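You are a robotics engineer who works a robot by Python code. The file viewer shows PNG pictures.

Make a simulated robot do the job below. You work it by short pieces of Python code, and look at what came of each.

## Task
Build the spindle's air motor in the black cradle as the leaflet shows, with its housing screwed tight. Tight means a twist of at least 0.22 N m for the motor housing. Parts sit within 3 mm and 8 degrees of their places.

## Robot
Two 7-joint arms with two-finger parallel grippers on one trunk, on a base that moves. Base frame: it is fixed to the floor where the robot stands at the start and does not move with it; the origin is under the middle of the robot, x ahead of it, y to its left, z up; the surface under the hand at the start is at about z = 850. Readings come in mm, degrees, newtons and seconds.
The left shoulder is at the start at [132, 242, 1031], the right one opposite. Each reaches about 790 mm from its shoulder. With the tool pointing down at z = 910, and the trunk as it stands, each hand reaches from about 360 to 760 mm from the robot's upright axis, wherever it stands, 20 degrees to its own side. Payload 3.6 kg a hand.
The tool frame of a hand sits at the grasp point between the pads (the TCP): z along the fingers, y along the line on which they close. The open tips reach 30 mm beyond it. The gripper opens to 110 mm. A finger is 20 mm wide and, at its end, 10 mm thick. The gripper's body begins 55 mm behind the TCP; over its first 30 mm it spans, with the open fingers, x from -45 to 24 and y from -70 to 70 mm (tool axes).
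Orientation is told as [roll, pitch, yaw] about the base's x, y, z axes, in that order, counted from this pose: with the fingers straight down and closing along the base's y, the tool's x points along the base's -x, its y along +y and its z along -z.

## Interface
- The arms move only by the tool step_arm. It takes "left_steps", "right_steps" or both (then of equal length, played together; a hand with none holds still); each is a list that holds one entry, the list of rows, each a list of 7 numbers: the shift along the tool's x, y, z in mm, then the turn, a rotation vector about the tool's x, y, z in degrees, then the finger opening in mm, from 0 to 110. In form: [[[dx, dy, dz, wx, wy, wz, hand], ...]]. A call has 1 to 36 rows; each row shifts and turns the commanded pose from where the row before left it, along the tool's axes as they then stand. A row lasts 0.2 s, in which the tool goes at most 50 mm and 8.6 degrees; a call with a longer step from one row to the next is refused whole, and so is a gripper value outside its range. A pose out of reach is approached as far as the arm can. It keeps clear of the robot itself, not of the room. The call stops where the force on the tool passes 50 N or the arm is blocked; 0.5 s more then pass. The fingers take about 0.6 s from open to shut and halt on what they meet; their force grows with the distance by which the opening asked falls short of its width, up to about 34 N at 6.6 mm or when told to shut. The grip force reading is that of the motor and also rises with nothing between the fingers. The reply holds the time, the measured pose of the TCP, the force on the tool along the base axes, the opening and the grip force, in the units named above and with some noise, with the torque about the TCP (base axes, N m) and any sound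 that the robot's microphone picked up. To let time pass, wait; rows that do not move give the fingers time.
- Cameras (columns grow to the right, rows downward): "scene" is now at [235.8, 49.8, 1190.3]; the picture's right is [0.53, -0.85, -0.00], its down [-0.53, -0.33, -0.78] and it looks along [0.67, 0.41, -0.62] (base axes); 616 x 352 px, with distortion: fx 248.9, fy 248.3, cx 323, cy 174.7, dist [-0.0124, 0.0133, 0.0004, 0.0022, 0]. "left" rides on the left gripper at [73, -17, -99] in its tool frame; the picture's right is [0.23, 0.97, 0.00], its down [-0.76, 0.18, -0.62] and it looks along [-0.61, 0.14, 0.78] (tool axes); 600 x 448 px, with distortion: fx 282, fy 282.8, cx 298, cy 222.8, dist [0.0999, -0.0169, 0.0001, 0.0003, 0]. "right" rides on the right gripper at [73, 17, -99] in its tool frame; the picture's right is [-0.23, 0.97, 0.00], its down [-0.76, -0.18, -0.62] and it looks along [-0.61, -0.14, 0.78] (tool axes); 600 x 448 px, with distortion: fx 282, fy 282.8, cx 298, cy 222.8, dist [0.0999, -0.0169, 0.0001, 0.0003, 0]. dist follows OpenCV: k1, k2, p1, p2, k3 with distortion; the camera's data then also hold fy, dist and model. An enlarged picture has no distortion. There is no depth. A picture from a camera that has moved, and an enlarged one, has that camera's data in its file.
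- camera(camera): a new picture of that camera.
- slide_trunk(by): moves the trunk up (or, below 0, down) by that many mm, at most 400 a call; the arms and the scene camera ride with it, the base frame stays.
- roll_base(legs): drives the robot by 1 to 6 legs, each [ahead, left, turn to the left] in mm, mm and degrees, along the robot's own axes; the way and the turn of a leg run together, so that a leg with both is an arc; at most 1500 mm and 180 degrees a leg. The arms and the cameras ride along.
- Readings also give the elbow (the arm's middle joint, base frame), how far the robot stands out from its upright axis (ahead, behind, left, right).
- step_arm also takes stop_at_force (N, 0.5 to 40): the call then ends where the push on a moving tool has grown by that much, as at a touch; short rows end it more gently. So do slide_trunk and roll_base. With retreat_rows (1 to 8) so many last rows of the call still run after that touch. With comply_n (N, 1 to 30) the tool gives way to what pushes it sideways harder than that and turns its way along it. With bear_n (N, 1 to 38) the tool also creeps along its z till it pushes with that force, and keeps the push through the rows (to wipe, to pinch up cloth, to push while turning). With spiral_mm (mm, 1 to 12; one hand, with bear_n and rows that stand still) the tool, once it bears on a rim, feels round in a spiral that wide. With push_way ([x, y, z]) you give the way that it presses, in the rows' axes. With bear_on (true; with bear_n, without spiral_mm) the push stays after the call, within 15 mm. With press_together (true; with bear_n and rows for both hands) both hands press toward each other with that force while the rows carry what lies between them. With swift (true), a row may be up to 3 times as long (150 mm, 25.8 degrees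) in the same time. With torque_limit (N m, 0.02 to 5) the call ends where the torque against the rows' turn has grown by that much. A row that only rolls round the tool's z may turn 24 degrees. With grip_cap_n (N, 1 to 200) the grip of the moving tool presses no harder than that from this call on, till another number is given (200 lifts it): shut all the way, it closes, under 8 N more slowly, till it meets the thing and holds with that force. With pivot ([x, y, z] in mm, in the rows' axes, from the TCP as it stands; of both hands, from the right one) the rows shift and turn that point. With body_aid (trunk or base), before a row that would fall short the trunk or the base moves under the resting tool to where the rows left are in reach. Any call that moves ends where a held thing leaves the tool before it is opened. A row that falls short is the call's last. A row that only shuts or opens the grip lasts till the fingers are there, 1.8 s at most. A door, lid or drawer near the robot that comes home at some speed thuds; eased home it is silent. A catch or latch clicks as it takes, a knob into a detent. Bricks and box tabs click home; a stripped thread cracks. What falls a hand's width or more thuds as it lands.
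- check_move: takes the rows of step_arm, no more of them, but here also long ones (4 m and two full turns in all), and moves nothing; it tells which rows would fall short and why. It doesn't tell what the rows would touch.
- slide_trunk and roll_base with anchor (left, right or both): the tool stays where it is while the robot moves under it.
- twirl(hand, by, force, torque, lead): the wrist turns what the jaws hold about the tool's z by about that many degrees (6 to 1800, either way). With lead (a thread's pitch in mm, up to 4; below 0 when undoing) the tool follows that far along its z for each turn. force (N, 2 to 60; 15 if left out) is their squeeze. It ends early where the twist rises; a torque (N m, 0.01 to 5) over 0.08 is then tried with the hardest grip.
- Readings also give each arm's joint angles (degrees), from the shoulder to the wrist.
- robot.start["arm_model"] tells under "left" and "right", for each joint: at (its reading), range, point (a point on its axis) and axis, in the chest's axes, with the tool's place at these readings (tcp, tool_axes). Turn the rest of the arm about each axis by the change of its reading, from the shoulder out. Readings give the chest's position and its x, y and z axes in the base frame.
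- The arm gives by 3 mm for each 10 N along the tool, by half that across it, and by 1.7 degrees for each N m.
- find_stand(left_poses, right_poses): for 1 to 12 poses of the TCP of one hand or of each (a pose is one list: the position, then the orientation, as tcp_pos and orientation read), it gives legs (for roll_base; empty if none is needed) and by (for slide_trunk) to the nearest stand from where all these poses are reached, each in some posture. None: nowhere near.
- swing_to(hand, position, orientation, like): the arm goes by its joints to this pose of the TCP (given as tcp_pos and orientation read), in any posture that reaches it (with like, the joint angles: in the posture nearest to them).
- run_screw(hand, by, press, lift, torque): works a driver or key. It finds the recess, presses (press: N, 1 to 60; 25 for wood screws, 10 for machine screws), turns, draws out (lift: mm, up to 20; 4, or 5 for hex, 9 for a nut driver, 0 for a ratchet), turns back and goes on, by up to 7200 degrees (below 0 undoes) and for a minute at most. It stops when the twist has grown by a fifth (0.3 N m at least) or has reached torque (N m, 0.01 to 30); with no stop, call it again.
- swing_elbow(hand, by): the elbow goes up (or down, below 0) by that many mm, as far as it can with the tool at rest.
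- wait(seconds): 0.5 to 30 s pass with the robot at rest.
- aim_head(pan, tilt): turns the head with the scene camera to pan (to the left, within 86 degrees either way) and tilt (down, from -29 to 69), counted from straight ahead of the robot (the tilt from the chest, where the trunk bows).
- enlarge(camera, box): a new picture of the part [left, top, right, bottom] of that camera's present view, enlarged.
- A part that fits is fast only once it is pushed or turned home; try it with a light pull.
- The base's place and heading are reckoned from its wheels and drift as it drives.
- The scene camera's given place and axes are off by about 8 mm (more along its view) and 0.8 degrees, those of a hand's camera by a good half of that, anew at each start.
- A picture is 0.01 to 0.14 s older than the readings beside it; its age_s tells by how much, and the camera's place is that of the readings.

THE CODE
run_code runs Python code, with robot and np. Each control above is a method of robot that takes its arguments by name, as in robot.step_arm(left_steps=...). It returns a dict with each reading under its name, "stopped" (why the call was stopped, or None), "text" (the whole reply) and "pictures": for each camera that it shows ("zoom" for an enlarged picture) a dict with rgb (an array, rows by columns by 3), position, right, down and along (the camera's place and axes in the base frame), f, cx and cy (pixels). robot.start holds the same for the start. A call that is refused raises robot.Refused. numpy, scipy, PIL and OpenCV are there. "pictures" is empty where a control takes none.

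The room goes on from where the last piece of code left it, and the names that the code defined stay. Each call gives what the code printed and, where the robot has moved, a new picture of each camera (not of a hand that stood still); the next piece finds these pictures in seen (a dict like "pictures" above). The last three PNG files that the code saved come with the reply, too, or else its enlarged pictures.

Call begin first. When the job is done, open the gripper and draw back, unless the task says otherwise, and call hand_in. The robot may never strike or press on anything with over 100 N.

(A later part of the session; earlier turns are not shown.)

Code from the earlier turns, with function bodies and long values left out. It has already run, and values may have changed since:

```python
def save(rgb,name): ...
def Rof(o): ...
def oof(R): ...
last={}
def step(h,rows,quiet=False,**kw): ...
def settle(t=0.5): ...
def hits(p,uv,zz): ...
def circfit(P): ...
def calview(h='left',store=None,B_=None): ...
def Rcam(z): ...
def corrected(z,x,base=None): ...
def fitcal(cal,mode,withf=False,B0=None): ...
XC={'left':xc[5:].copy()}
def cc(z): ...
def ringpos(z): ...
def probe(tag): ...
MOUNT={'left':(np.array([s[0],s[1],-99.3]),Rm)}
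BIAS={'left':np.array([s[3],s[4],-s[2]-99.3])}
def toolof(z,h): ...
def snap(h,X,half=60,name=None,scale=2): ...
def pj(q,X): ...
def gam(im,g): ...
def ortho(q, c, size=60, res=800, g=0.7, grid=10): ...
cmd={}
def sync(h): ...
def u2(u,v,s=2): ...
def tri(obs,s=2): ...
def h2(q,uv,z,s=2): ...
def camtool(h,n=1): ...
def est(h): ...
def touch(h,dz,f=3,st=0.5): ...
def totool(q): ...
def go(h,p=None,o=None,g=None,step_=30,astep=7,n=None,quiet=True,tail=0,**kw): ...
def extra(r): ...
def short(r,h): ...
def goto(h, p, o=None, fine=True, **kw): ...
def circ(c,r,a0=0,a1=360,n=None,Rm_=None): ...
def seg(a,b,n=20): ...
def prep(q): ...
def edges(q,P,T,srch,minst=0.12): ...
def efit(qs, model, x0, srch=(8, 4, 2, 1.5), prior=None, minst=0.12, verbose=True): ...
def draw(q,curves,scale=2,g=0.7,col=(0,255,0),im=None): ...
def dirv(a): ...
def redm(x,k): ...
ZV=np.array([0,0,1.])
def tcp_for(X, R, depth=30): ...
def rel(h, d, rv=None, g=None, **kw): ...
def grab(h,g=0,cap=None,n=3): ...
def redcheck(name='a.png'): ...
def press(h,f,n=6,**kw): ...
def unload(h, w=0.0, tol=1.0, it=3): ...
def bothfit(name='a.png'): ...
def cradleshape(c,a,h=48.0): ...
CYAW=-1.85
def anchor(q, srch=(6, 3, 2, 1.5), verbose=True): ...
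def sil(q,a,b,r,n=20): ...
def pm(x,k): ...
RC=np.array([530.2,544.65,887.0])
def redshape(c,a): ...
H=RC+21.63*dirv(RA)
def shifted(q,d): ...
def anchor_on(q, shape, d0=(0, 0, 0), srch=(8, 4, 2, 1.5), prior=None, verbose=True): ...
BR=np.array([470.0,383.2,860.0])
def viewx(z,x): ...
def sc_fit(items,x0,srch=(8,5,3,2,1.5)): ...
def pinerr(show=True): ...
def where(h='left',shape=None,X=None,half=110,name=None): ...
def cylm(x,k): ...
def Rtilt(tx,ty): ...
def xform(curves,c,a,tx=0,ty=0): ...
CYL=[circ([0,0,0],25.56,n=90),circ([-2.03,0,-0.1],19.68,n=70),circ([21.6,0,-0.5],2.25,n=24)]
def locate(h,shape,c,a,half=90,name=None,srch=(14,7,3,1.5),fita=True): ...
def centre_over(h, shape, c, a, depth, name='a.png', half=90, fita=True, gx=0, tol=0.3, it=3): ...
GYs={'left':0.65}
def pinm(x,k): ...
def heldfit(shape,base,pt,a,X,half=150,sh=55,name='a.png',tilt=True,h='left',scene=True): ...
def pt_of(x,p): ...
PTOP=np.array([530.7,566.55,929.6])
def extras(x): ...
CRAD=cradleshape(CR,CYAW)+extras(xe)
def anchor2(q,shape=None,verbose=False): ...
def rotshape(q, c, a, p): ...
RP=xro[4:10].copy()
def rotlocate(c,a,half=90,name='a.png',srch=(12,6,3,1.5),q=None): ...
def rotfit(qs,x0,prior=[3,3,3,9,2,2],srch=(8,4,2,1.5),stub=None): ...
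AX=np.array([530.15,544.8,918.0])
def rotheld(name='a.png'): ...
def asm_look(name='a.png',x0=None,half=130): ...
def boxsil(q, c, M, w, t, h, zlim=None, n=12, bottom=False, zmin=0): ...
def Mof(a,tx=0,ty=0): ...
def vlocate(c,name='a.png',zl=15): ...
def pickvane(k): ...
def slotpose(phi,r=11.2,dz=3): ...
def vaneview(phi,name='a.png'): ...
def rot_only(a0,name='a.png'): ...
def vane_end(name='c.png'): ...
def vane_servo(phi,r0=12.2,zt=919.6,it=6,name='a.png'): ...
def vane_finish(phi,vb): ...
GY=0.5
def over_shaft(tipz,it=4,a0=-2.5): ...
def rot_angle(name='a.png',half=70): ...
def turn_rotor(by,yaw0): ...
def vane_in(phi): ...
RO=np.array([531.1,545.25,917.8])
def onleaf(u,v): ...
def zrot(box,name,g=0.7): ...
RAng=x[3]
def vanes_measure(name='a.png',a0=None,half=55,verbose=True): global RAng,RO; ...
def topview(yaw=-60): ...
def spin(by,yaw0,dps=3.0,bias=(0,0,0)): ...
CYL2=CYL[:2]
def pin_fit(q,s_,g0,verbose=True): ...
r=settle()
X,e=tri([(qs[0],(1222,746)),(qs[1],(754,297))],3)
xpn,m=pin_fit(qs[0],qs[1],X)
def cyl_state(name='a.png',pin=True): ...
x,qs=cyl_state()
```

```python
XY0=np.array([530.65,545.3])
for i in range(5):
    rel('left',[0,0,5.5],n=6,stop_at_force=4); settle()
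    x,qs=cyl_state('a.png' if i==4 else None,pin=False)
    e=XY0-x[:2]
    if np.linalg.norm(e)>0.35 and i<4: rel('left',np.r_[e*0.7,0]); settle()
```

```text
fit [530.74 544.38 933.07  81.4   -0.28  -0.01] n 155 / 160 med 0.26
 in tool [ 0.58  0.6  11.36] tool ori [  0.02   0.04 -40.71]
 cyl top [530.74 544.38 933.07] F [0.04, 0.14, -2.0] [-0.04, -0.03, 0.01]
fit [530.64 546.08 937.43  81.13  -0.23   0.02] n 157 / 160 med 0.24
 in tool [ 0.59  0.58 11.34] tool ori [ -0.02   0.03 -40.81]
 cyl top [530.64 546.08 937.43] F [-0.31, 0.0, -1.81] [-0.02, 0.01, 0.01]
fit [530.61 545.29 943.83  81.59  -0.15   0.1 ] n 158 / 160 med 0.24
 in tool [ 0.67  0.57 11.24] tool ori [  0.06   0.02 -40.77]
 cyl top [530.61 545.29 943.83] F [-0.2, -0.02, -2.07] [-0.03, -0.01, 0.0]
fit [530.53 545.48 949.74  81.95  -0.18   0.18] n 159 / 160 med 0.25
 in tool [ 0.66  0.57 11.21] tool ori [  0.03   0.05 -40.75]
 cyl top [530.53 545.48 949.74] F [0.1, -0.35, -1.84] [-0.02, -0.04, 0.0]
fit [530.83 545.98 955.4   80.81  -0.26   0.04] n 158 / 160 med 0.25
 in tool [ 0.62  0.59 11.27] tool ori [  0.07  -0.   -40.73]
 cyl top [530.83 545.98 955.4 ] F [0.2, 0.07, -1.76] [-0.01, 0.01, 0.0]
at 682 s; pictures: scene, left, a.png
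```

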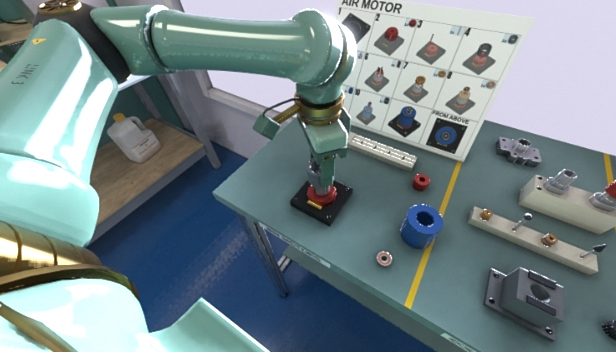

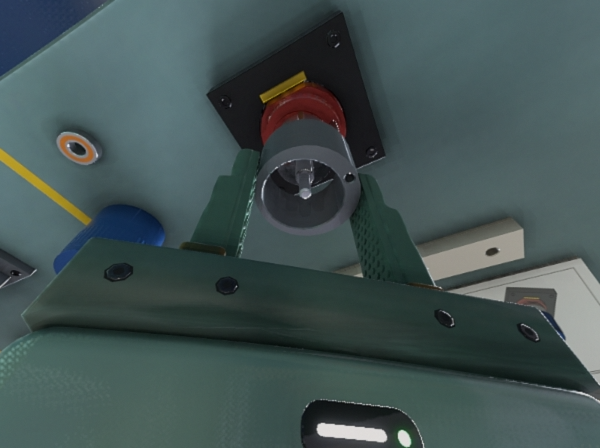

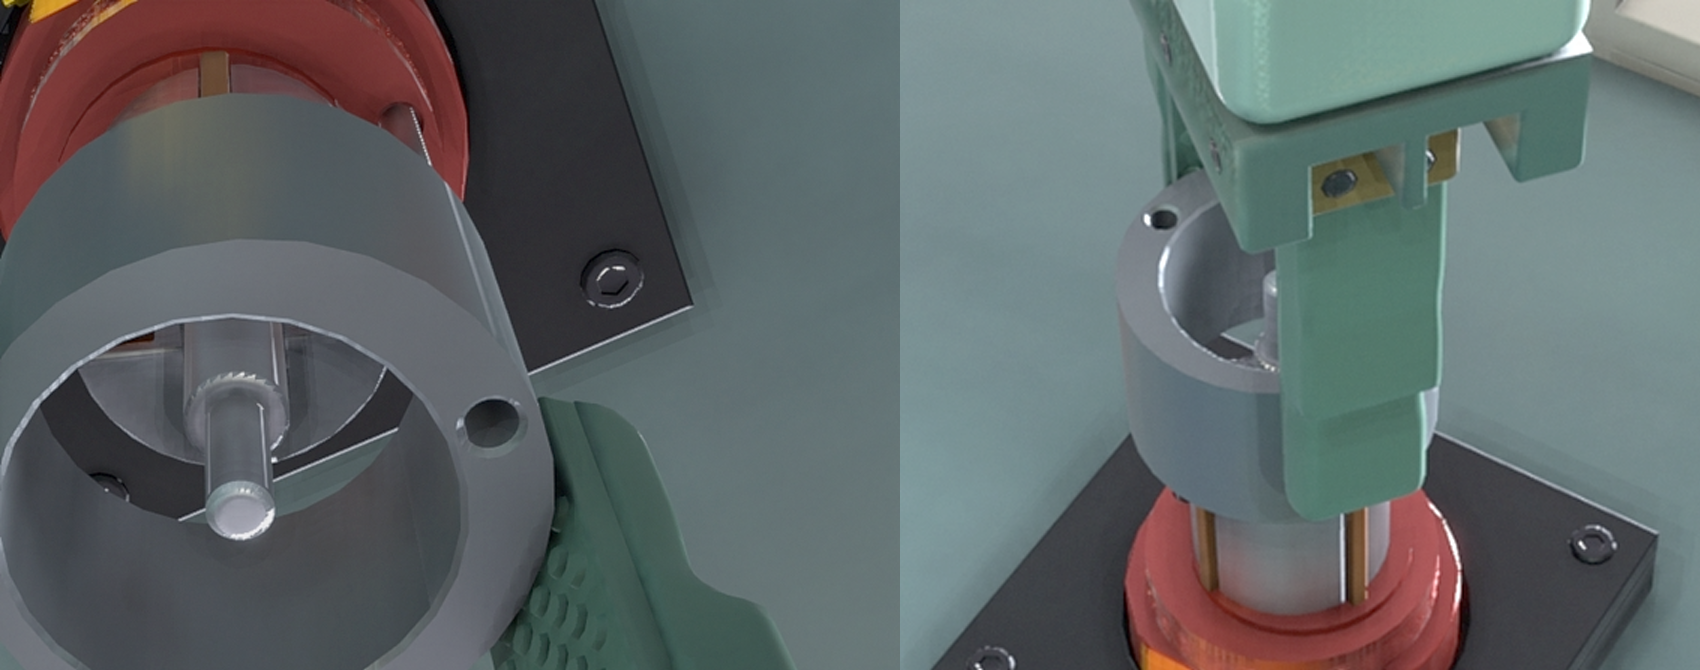

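```python
rel('left',[-0.1,-0.4,9],n=10,stop_at_force=4); r=settle(); print(r['left_mean force'])
rel('left',[0,0,35],step_=4); settle()
s_=snap('scene',AX,50,'a.png')
p=cmd['left'][0]; go('left',[640,623,p[2]],step_=12); go('left',[640,623,900],step_=10)
r=touch('left',12,4,0.7); r=settle(); print(r['left_mean force'])
step('left',[[0,0,0,0,0,0,70]]*2); rel('left',[0,0,35],step_=6); rel('left',[0,0,75],step_=15)
topview(); z=snap('left',RO+[0,0,-5],60,'b.png')
```

```text
[0.2, 0.01, -1.75]
left t 695.7 pos [641.0, 622.6, 894.0] ori [0.0, 0.0, -40.8] F [-0.7, 1.5, -1.2] M [-0.02, -0.03, -0.01] w 50.2 gf 34.3 stopped: stopped in row 11 (left hand): the force on the tool changed by as muc
[-0.31, -0.27, -1.05]
left t 696.9 pos [639.0, 622.0, 894.2] ori [0.0, 0.1, -40.8] F [0.4, 0.9, -0.5] M [-0.02, -0.01, 0.0] w 70.1 gf 0.1 stopped: None
at 703 s; pictures: scene, left, a.png, b.png
```

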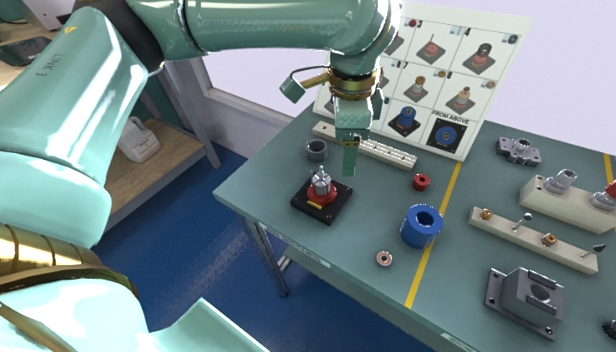

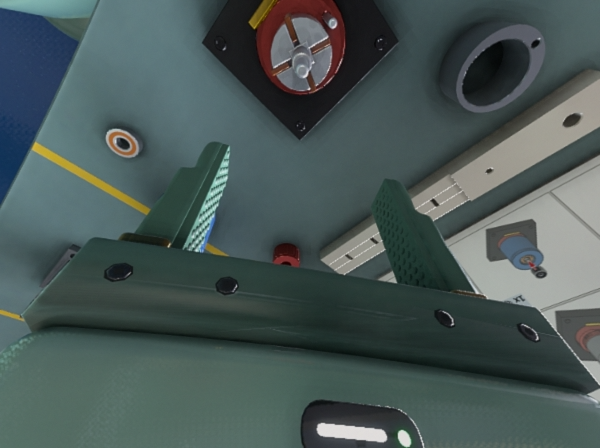

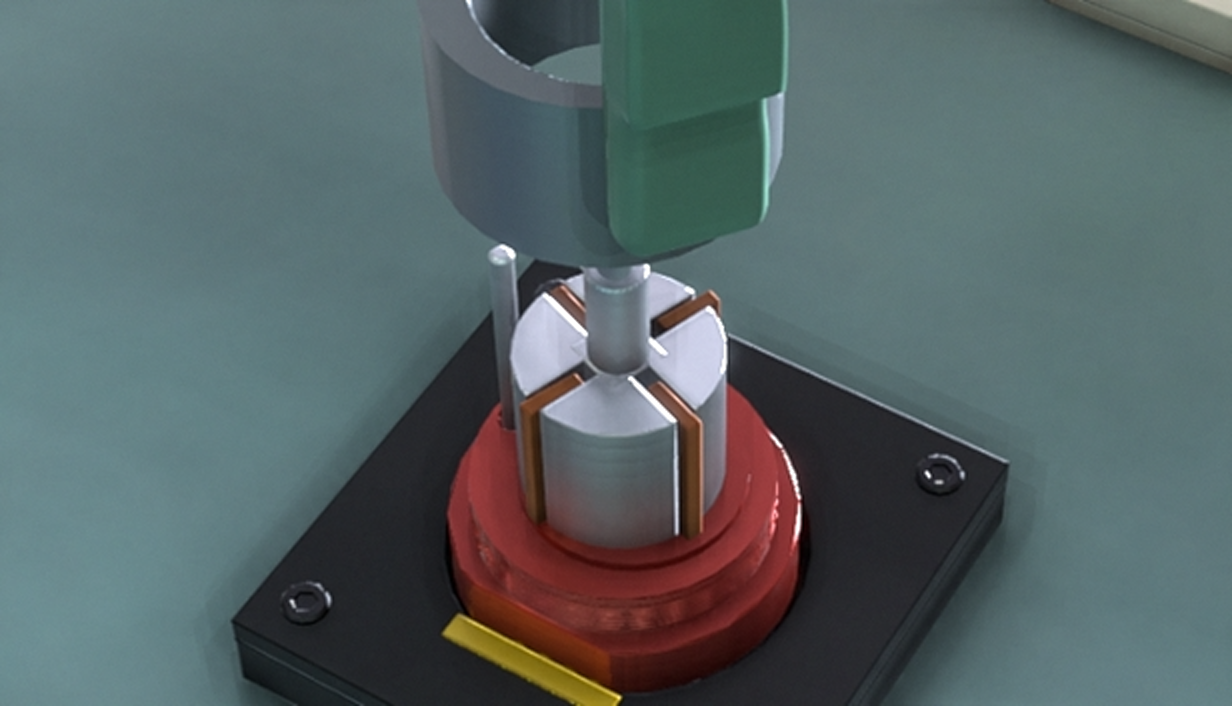

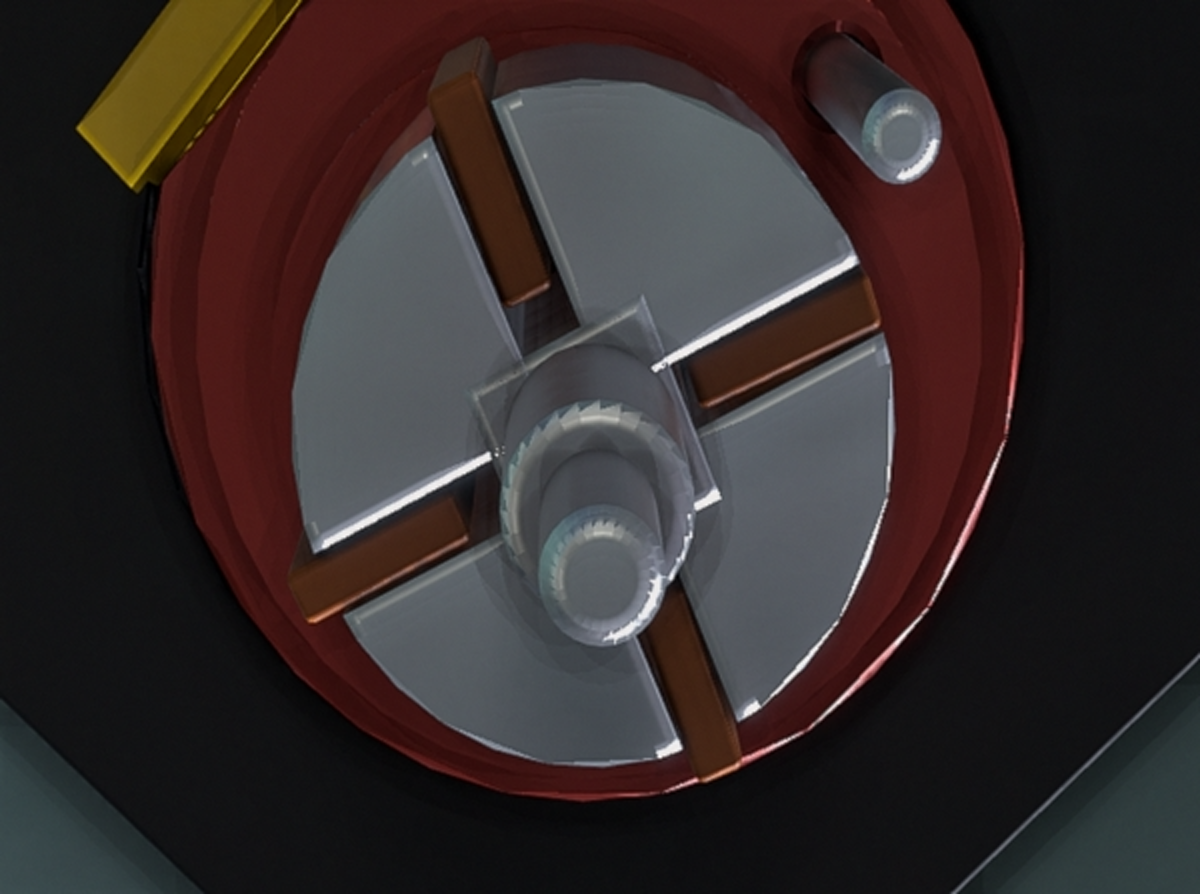

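```python
def rot_now(name=None,a0=None,half=75):
    qw=snap('left',AX+[0,0,-10],140); qa=anchor2(qw); d=qa['position']-qw['position']
    z=shifted(snap('left',RO+[0,0,10]-d,half),d); P,R=z['tool']
    x=efit([z],lambda x,k:rotshape(z,x[:3],x[3],RP),np.r_[RO,RAng if a0 is None else a0],srch=(8,4,2,1.5),prior=[.7,.7,.5,9])
    if name: save(draw(z,rotshape(z,x[:3],x[3],RP)),name)
    return x,P,R
RO=np.array([530.5,545.3,917.8])
Rg=Rof([0,0,RAng-90]); goto('left',RO+ZV*44-Rg@[0,GY,30],Rg,g=56,step_=10)
x,P,R=rot_now(); RAng=x[3]; RO=x[:3].copy()
rel('left',np.r_[x[:2],893.5]-(P+R@[0,GY,30]),step_=4,stop_at_force=4); settle()
for i in range(3):
    x,P,R=rot_now('a.png',half=110); e=np.r_[x[:2],893.5]-(P+R@[0,GY,30]); print('e',e.round(2),'yaw',oof(R)[2]+90-x[3])
    if np.linalg.norm(e[:2])<0.5: break
    if i<2: rel('left',[e[0]*.85,e[1]*.85,0]); settle()
```

```text
fit [530.27 545.02 918.35 -21.93] n 225 / 232 med 0.23
fit [530.17 545.1  918.33 -21.99] n 209 / 232 med 0.28
e [ 0.24 -1.18 -0.59] yaw -0.520607324781885
fit [530.1  544.86 918.24 -22.06] n 213 / 232 med 0.26
e [-1.29  0.11  0.04] yaw -0.5416923613433546
fit [530.19 545.04 918.3  -21.94] n 212 / 232 med 0.27
e [ 0.07  0.27 -0.04] yaw -0.5498462550253187
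at 713 s; pictures: scene, left, a.png
```

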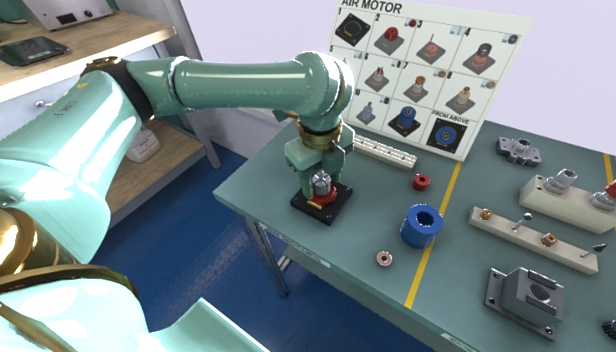

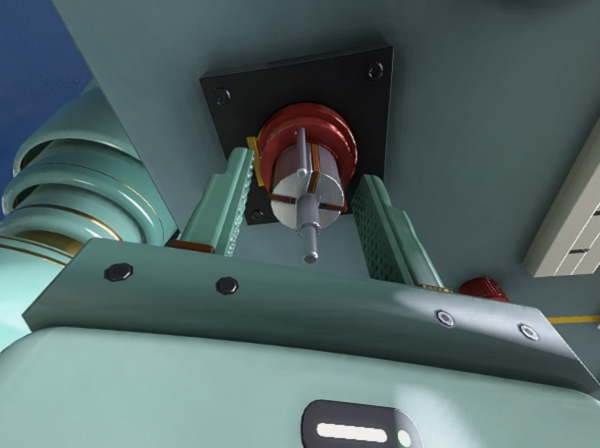

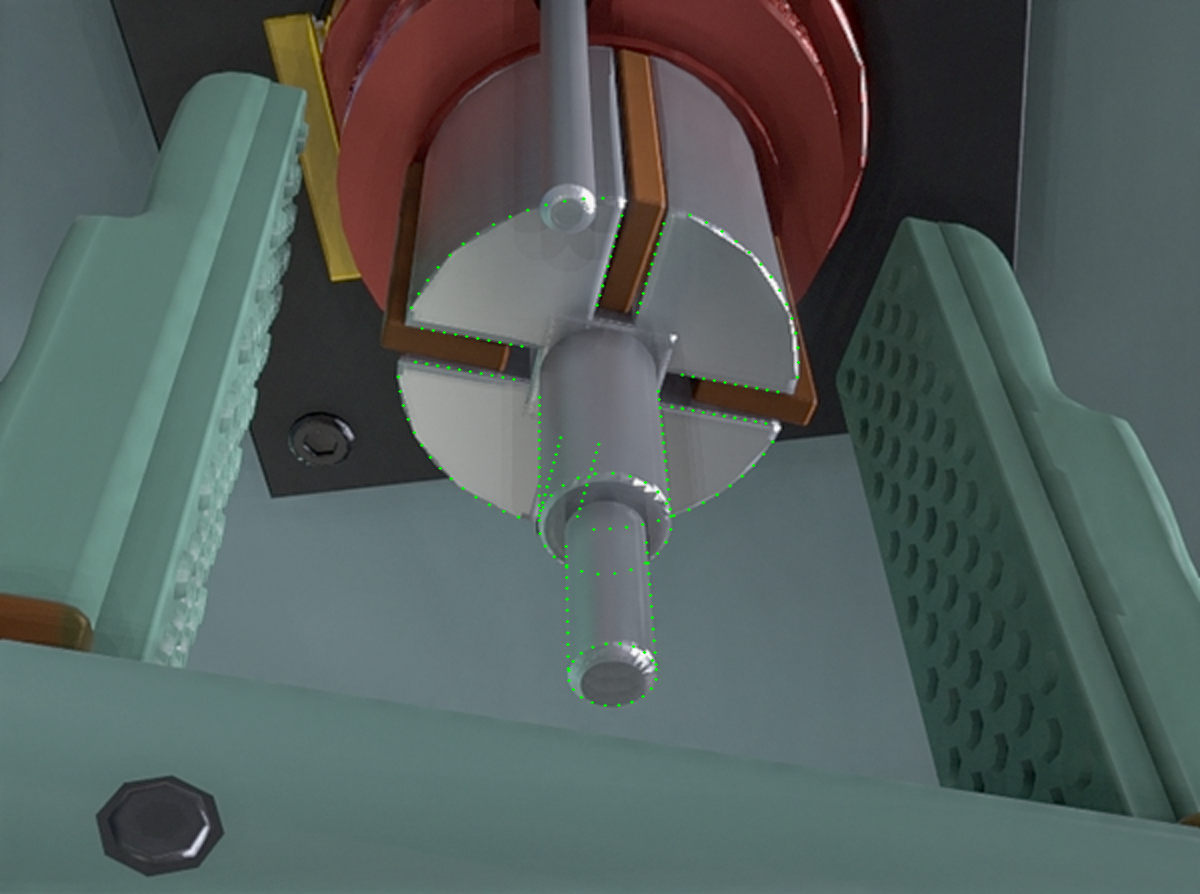

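```python
rows=[]
for g in [52,48,44,40.5,37,33.8,30.5]: rows+=[[0,0,0,0,0,0,g]]*2
step('left',rows); r=settle(); print(r['left_mean force'])
by=CYAW-x[3]
r=step('left',[[0,0,0,0,0,-by/10,30.5]]*10,torque_limit=0.15); r=settle(); print(r['left_mean force'],r['left_moment'])
step('left',[[0,0,0,0,0,0,38]]*2+[[0,0,0,0,0,0,56]]*2); settle(); cmd['left']=est('left')
x,P,R=rot_now('a.png',a0=CYAW,half=110); RAng=x[3]
```

```text
left t 716.3 pos [530.5, 545.5, 924.6] ori [-0.3, -0.2, -112.5] F [0.0, -0.6, 0.1] M [0.03, 0.0, 0.04] w 33.4 gf 14.3 stopped: None
[-0.43, 0.2, -0.12]
left t 719.3 pos [530.2, 545.4, 924.6] ori [0.2, 0.1, -92.6] F [2.5, -1.1, 0.8] M [-0.08, -0.01, 0.03] w 33.4 gf 14.2 stopped: None
[2.24, -0.91, 0.76] [-0.08, -0.08, 0.0]
left t 721.0 pos [528.8, 543.9, 923.4] ori [0.2, 0.1, -92.5] F [-0.2, 0.4, 0.4] M [0.06, -0.01, 0.01] w 56.3 gf 0.1 stopped: None
fit [529.94 545.42 918.47  -2.12] n 215 / 232 med 0.2
at 721 s; pictures: scene, left, a.png
```

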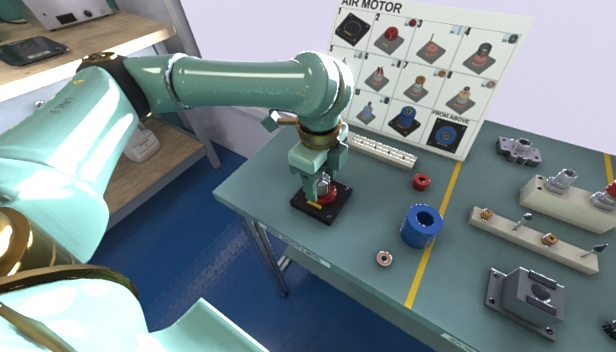

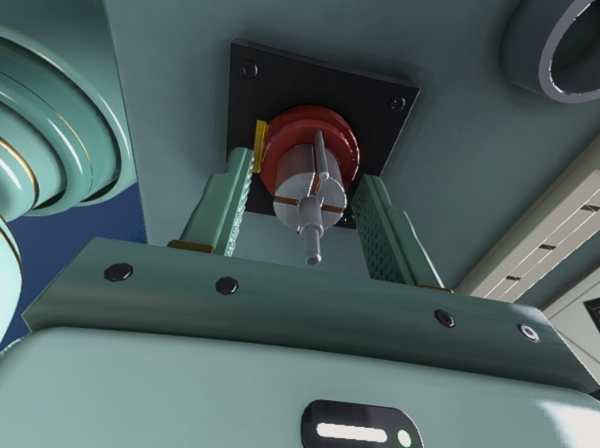

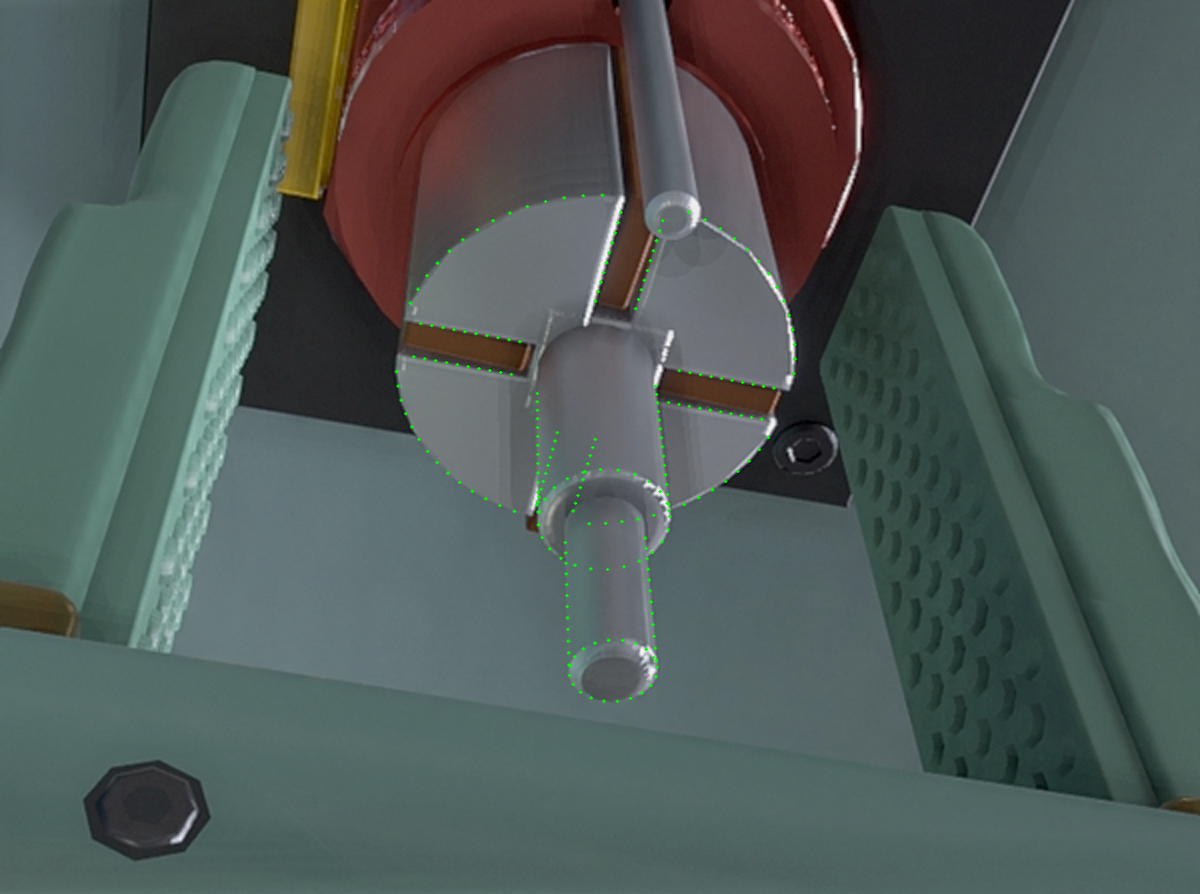

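```python
import inspect
print(XC,MOUNT,BIAS,GYs,RP,RO,AX,BR,PTOP)
print([ (c[0].mean(0).round(1), np.linalg.norm(c[0]-c[0].mean(0),axis=1).mean().round(2),len(c[0])) for c in CYL])
```

```text
{'left': array([-3.25808377,  2.3430279 , -4.53297631, -0.03659647, -0.21541858,  0.36798186]), 'scene': array([-1.86782316, -0.56279021, -7.64835372, -0.85460642, -1.3378111 ,  0.12348667])} {'left': (array([ 72.98718181, -16.99113097, -99.3       ]), array([[ 0.22701074, -0.76156504, -0.6070295 ],
       [ 0.97389222,  0.17768508,  0.14128678],
       [ 0.00026101, -0.62325492,  0.78201869]]))} {'left': array([-0.840832  ,  0.43362378,  1.19707672])} {'left': 0.55} [17.06070597  1.72488413 20.03215108 36.20936307  4.99801734  2.98608694] [530.26784364 545.0167357  918.34587139] [530.15 544.8  918.  ] [470.  383.2 860. ] [530.7  566.55 929.6 ]
[(array([-0.,  0.,  0.]), np.float64(25.56), 90), (array([-2. ,  0. , -0.1]), np.float64(19.68), 70), (array([21.6, -0. , -0.5]), np.float64(2.25), 24)]
at 721 s; pictures: none, as the robot has not moved
```

```python
q=snap('left',RO+[0,0,-8],110,'a.png')
s_=snap('scene',RO+[0,0,-10],55,'b.png')
print(est('left')[0], last['left_gripper_width'])
```

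```text
[528.6463668  544.77820721 923.14824666] 56.3
at 721 s; pictures: a.png, b.png
```

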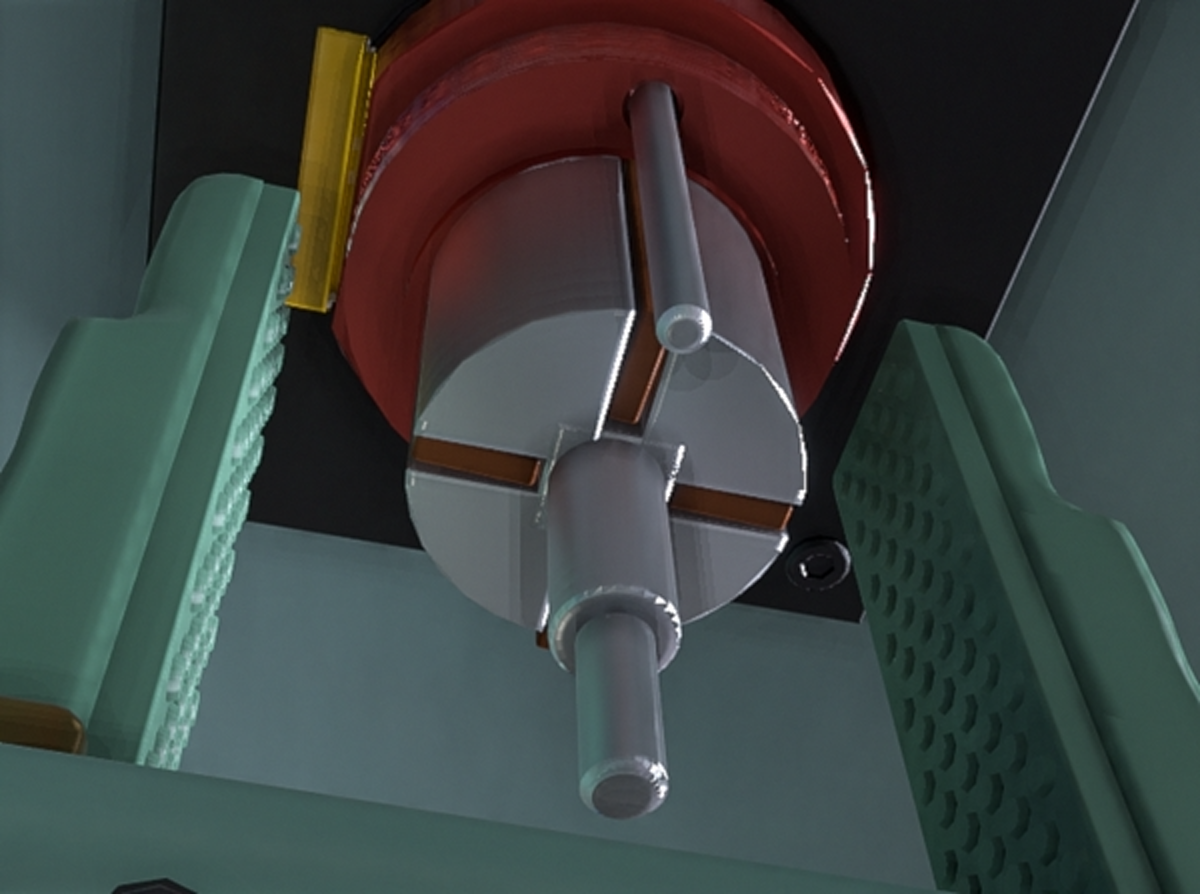

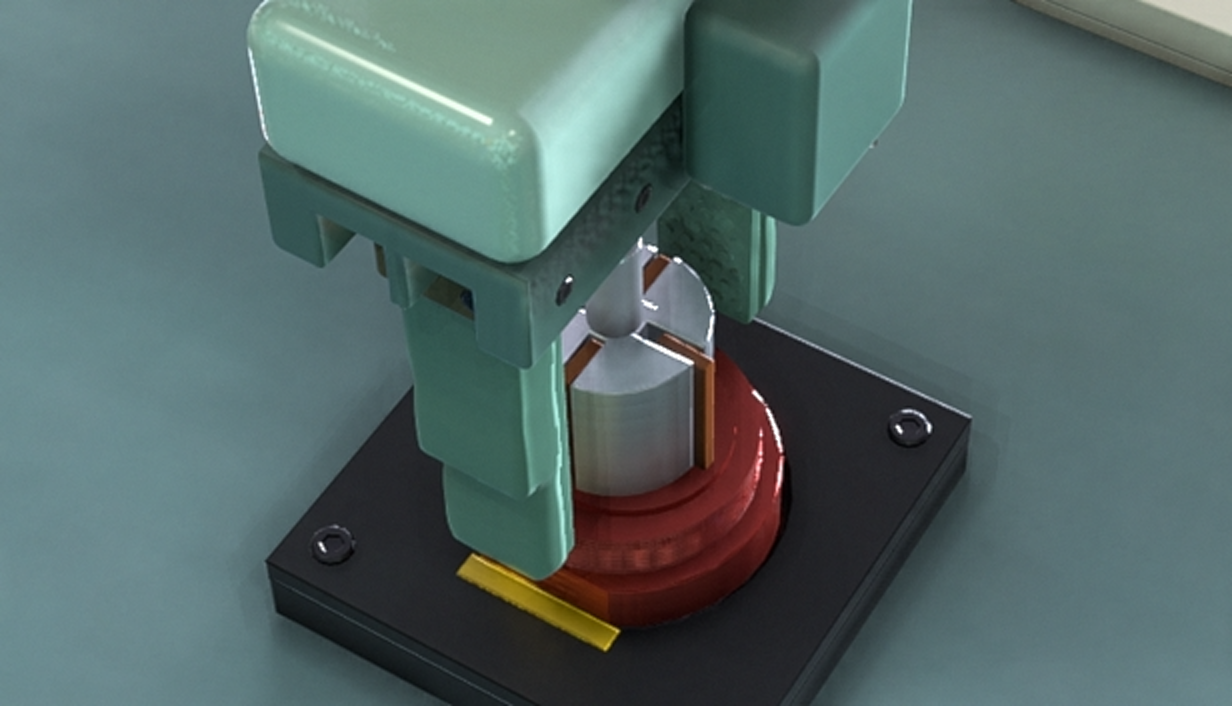

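```python
go('left',g=76,n=2)
rel('left',[0,0,45])
Rg=Rof([0,0,-2.1])
go('left',tcp_for([529.9,545.4+8,938],Rg,30),Rg,astep=8)
goto('left',tcp_for([529.9,545.4+8,894],Rg,30),Rg,step_=10)
short(settle(),'left')
q=snap('left',RO+[0,0,-8],130,'a.png')
s_=snap('scene',RO+[0,0,-10],55,'b.png')
```

```text
left t 729.5 pos [530.1, 552.5, 922.8] ori [0.0, 0.3, -2.1] F [-0.2, -0.4, 0.0] M [0.0, 0.0, 0.03] w 76.5 gf 0.0 stopped: None
at 729 s; pictures: scene, left, a.png, b.png
```

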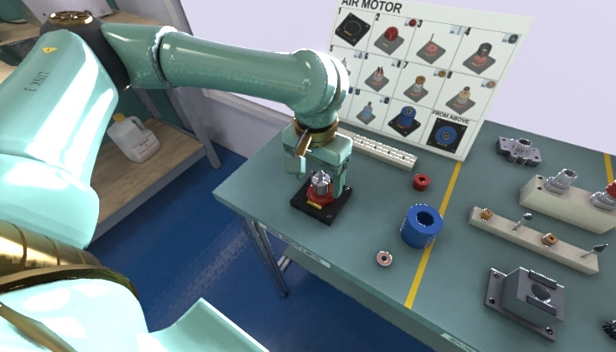

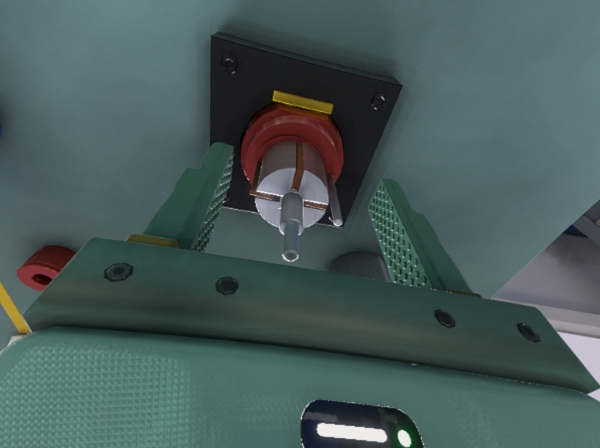

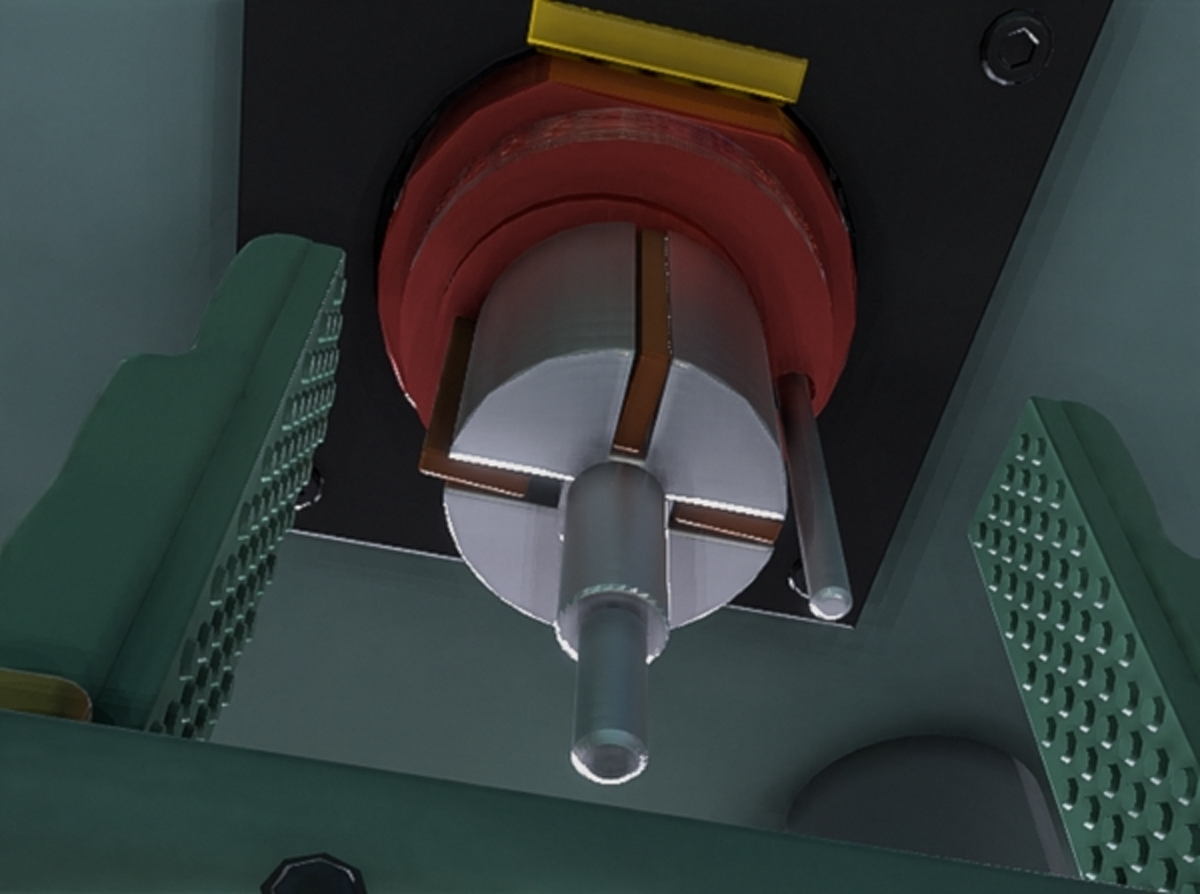

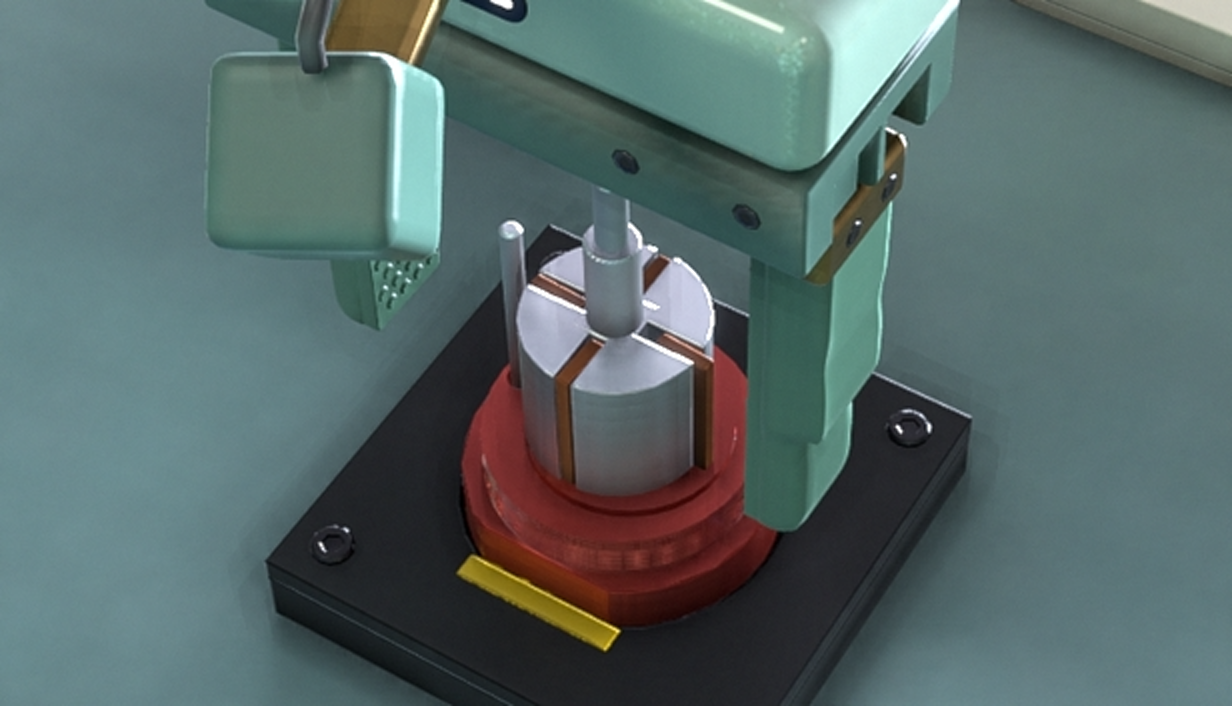

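```python
e=dirv(87.9)
rel('left',e*9+[0,0,0.8],step_=3); settle()
print(est('left')[0])
r=rel('left',e*4.2,n=10,stop_at_force=1.5); short(settle(),'left')
print(est('left')[0])
q=snap('left',RO+[0,0,-8],110,'a.png')
s_=snap('scene',RO+[0,0,-10],55,'b.png')
```

```text
[532.12978191 561.63060177 924.87169264]
left t 733.8 pos [532.9, 566.2, 924.4] ori [0.0, 0.3, -2.1] F [-0.8, -0.1, -0.8] M [0.04, -0.02, -0.01] w 76.5 gf 0.1 stopped: None
[532.08346274 565.80484355 924.04387837]
at 734 s; pictures: scene, left, a.png, b.png
```

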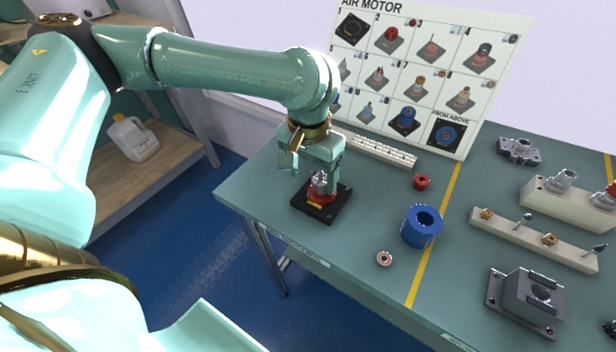

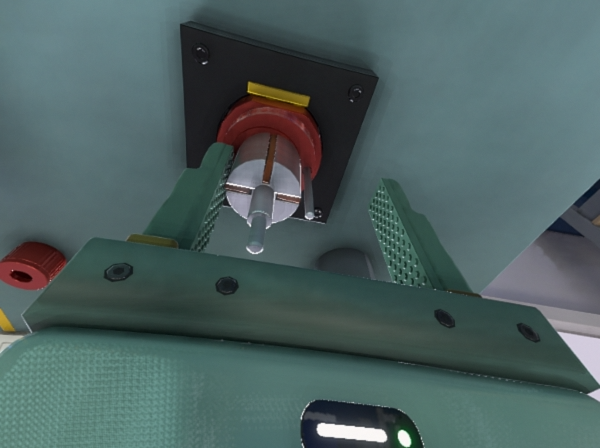

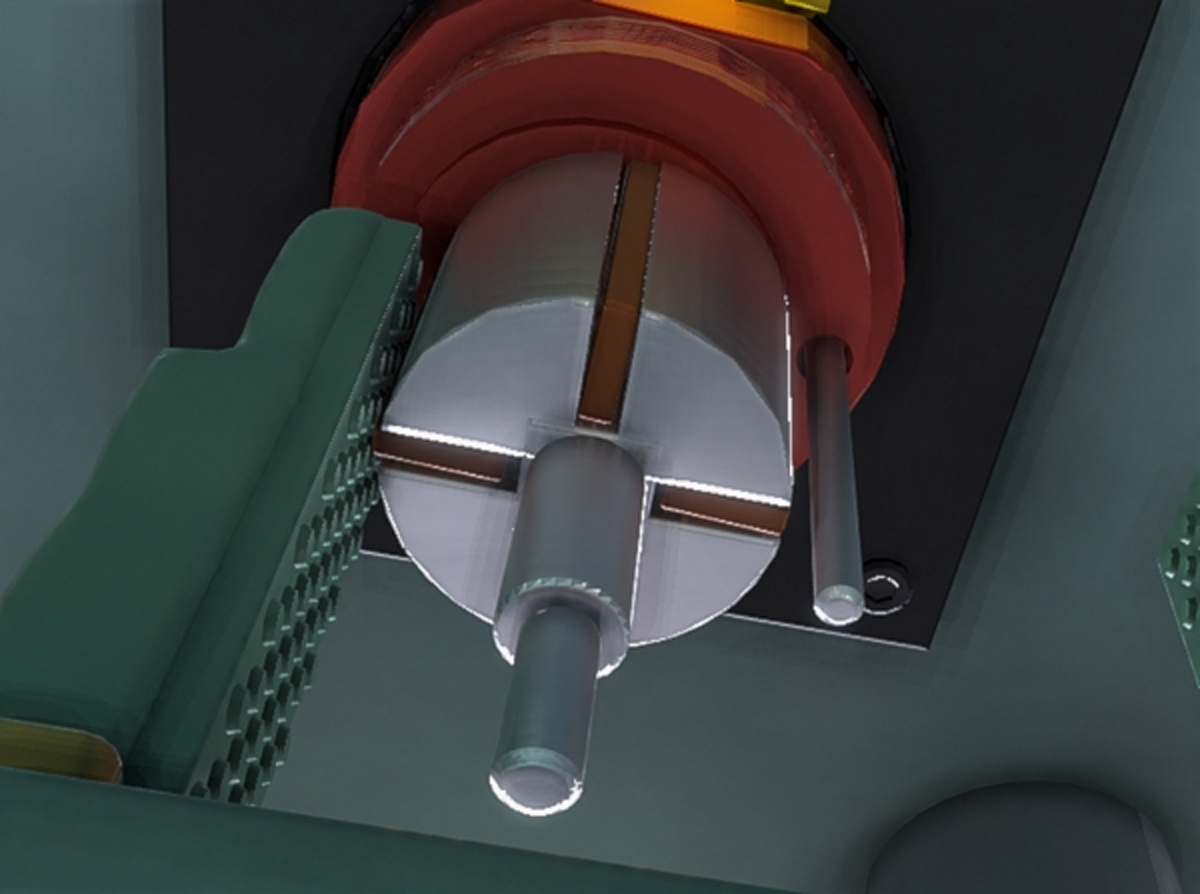

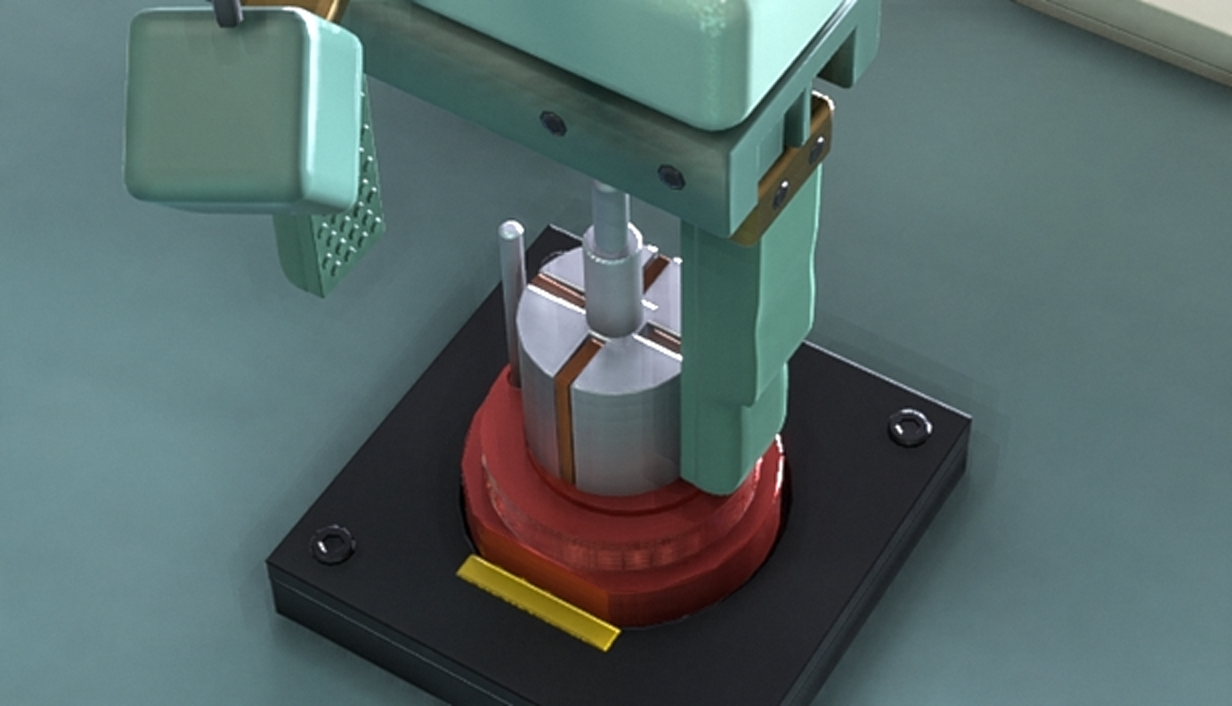

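```python
r=rel('left',e*0.7,n=4,stop_at_force=1.5); short(settle(),'left')
print(est('left')[0])
rel('left',-e*10,step_=3); settle()
q=snap('left',RO+[0,0,-8],110,'a.png')
s_=snap('scene',RO+[0,0,-10],55,'b.png')
```

```text
left t 735.3 pos [530.3, 566.6, 924.1] ori [0.0, 0.3, -2.1] F [-0.3, -0.6, -0.4] M [0.02, -0.03, -0.02] w 76.4 gf 0.4 stopped: None
[531.45293964 567.05650484 923.83684073]
at 737 s; pictures: scene, left, a.png, b.png
```

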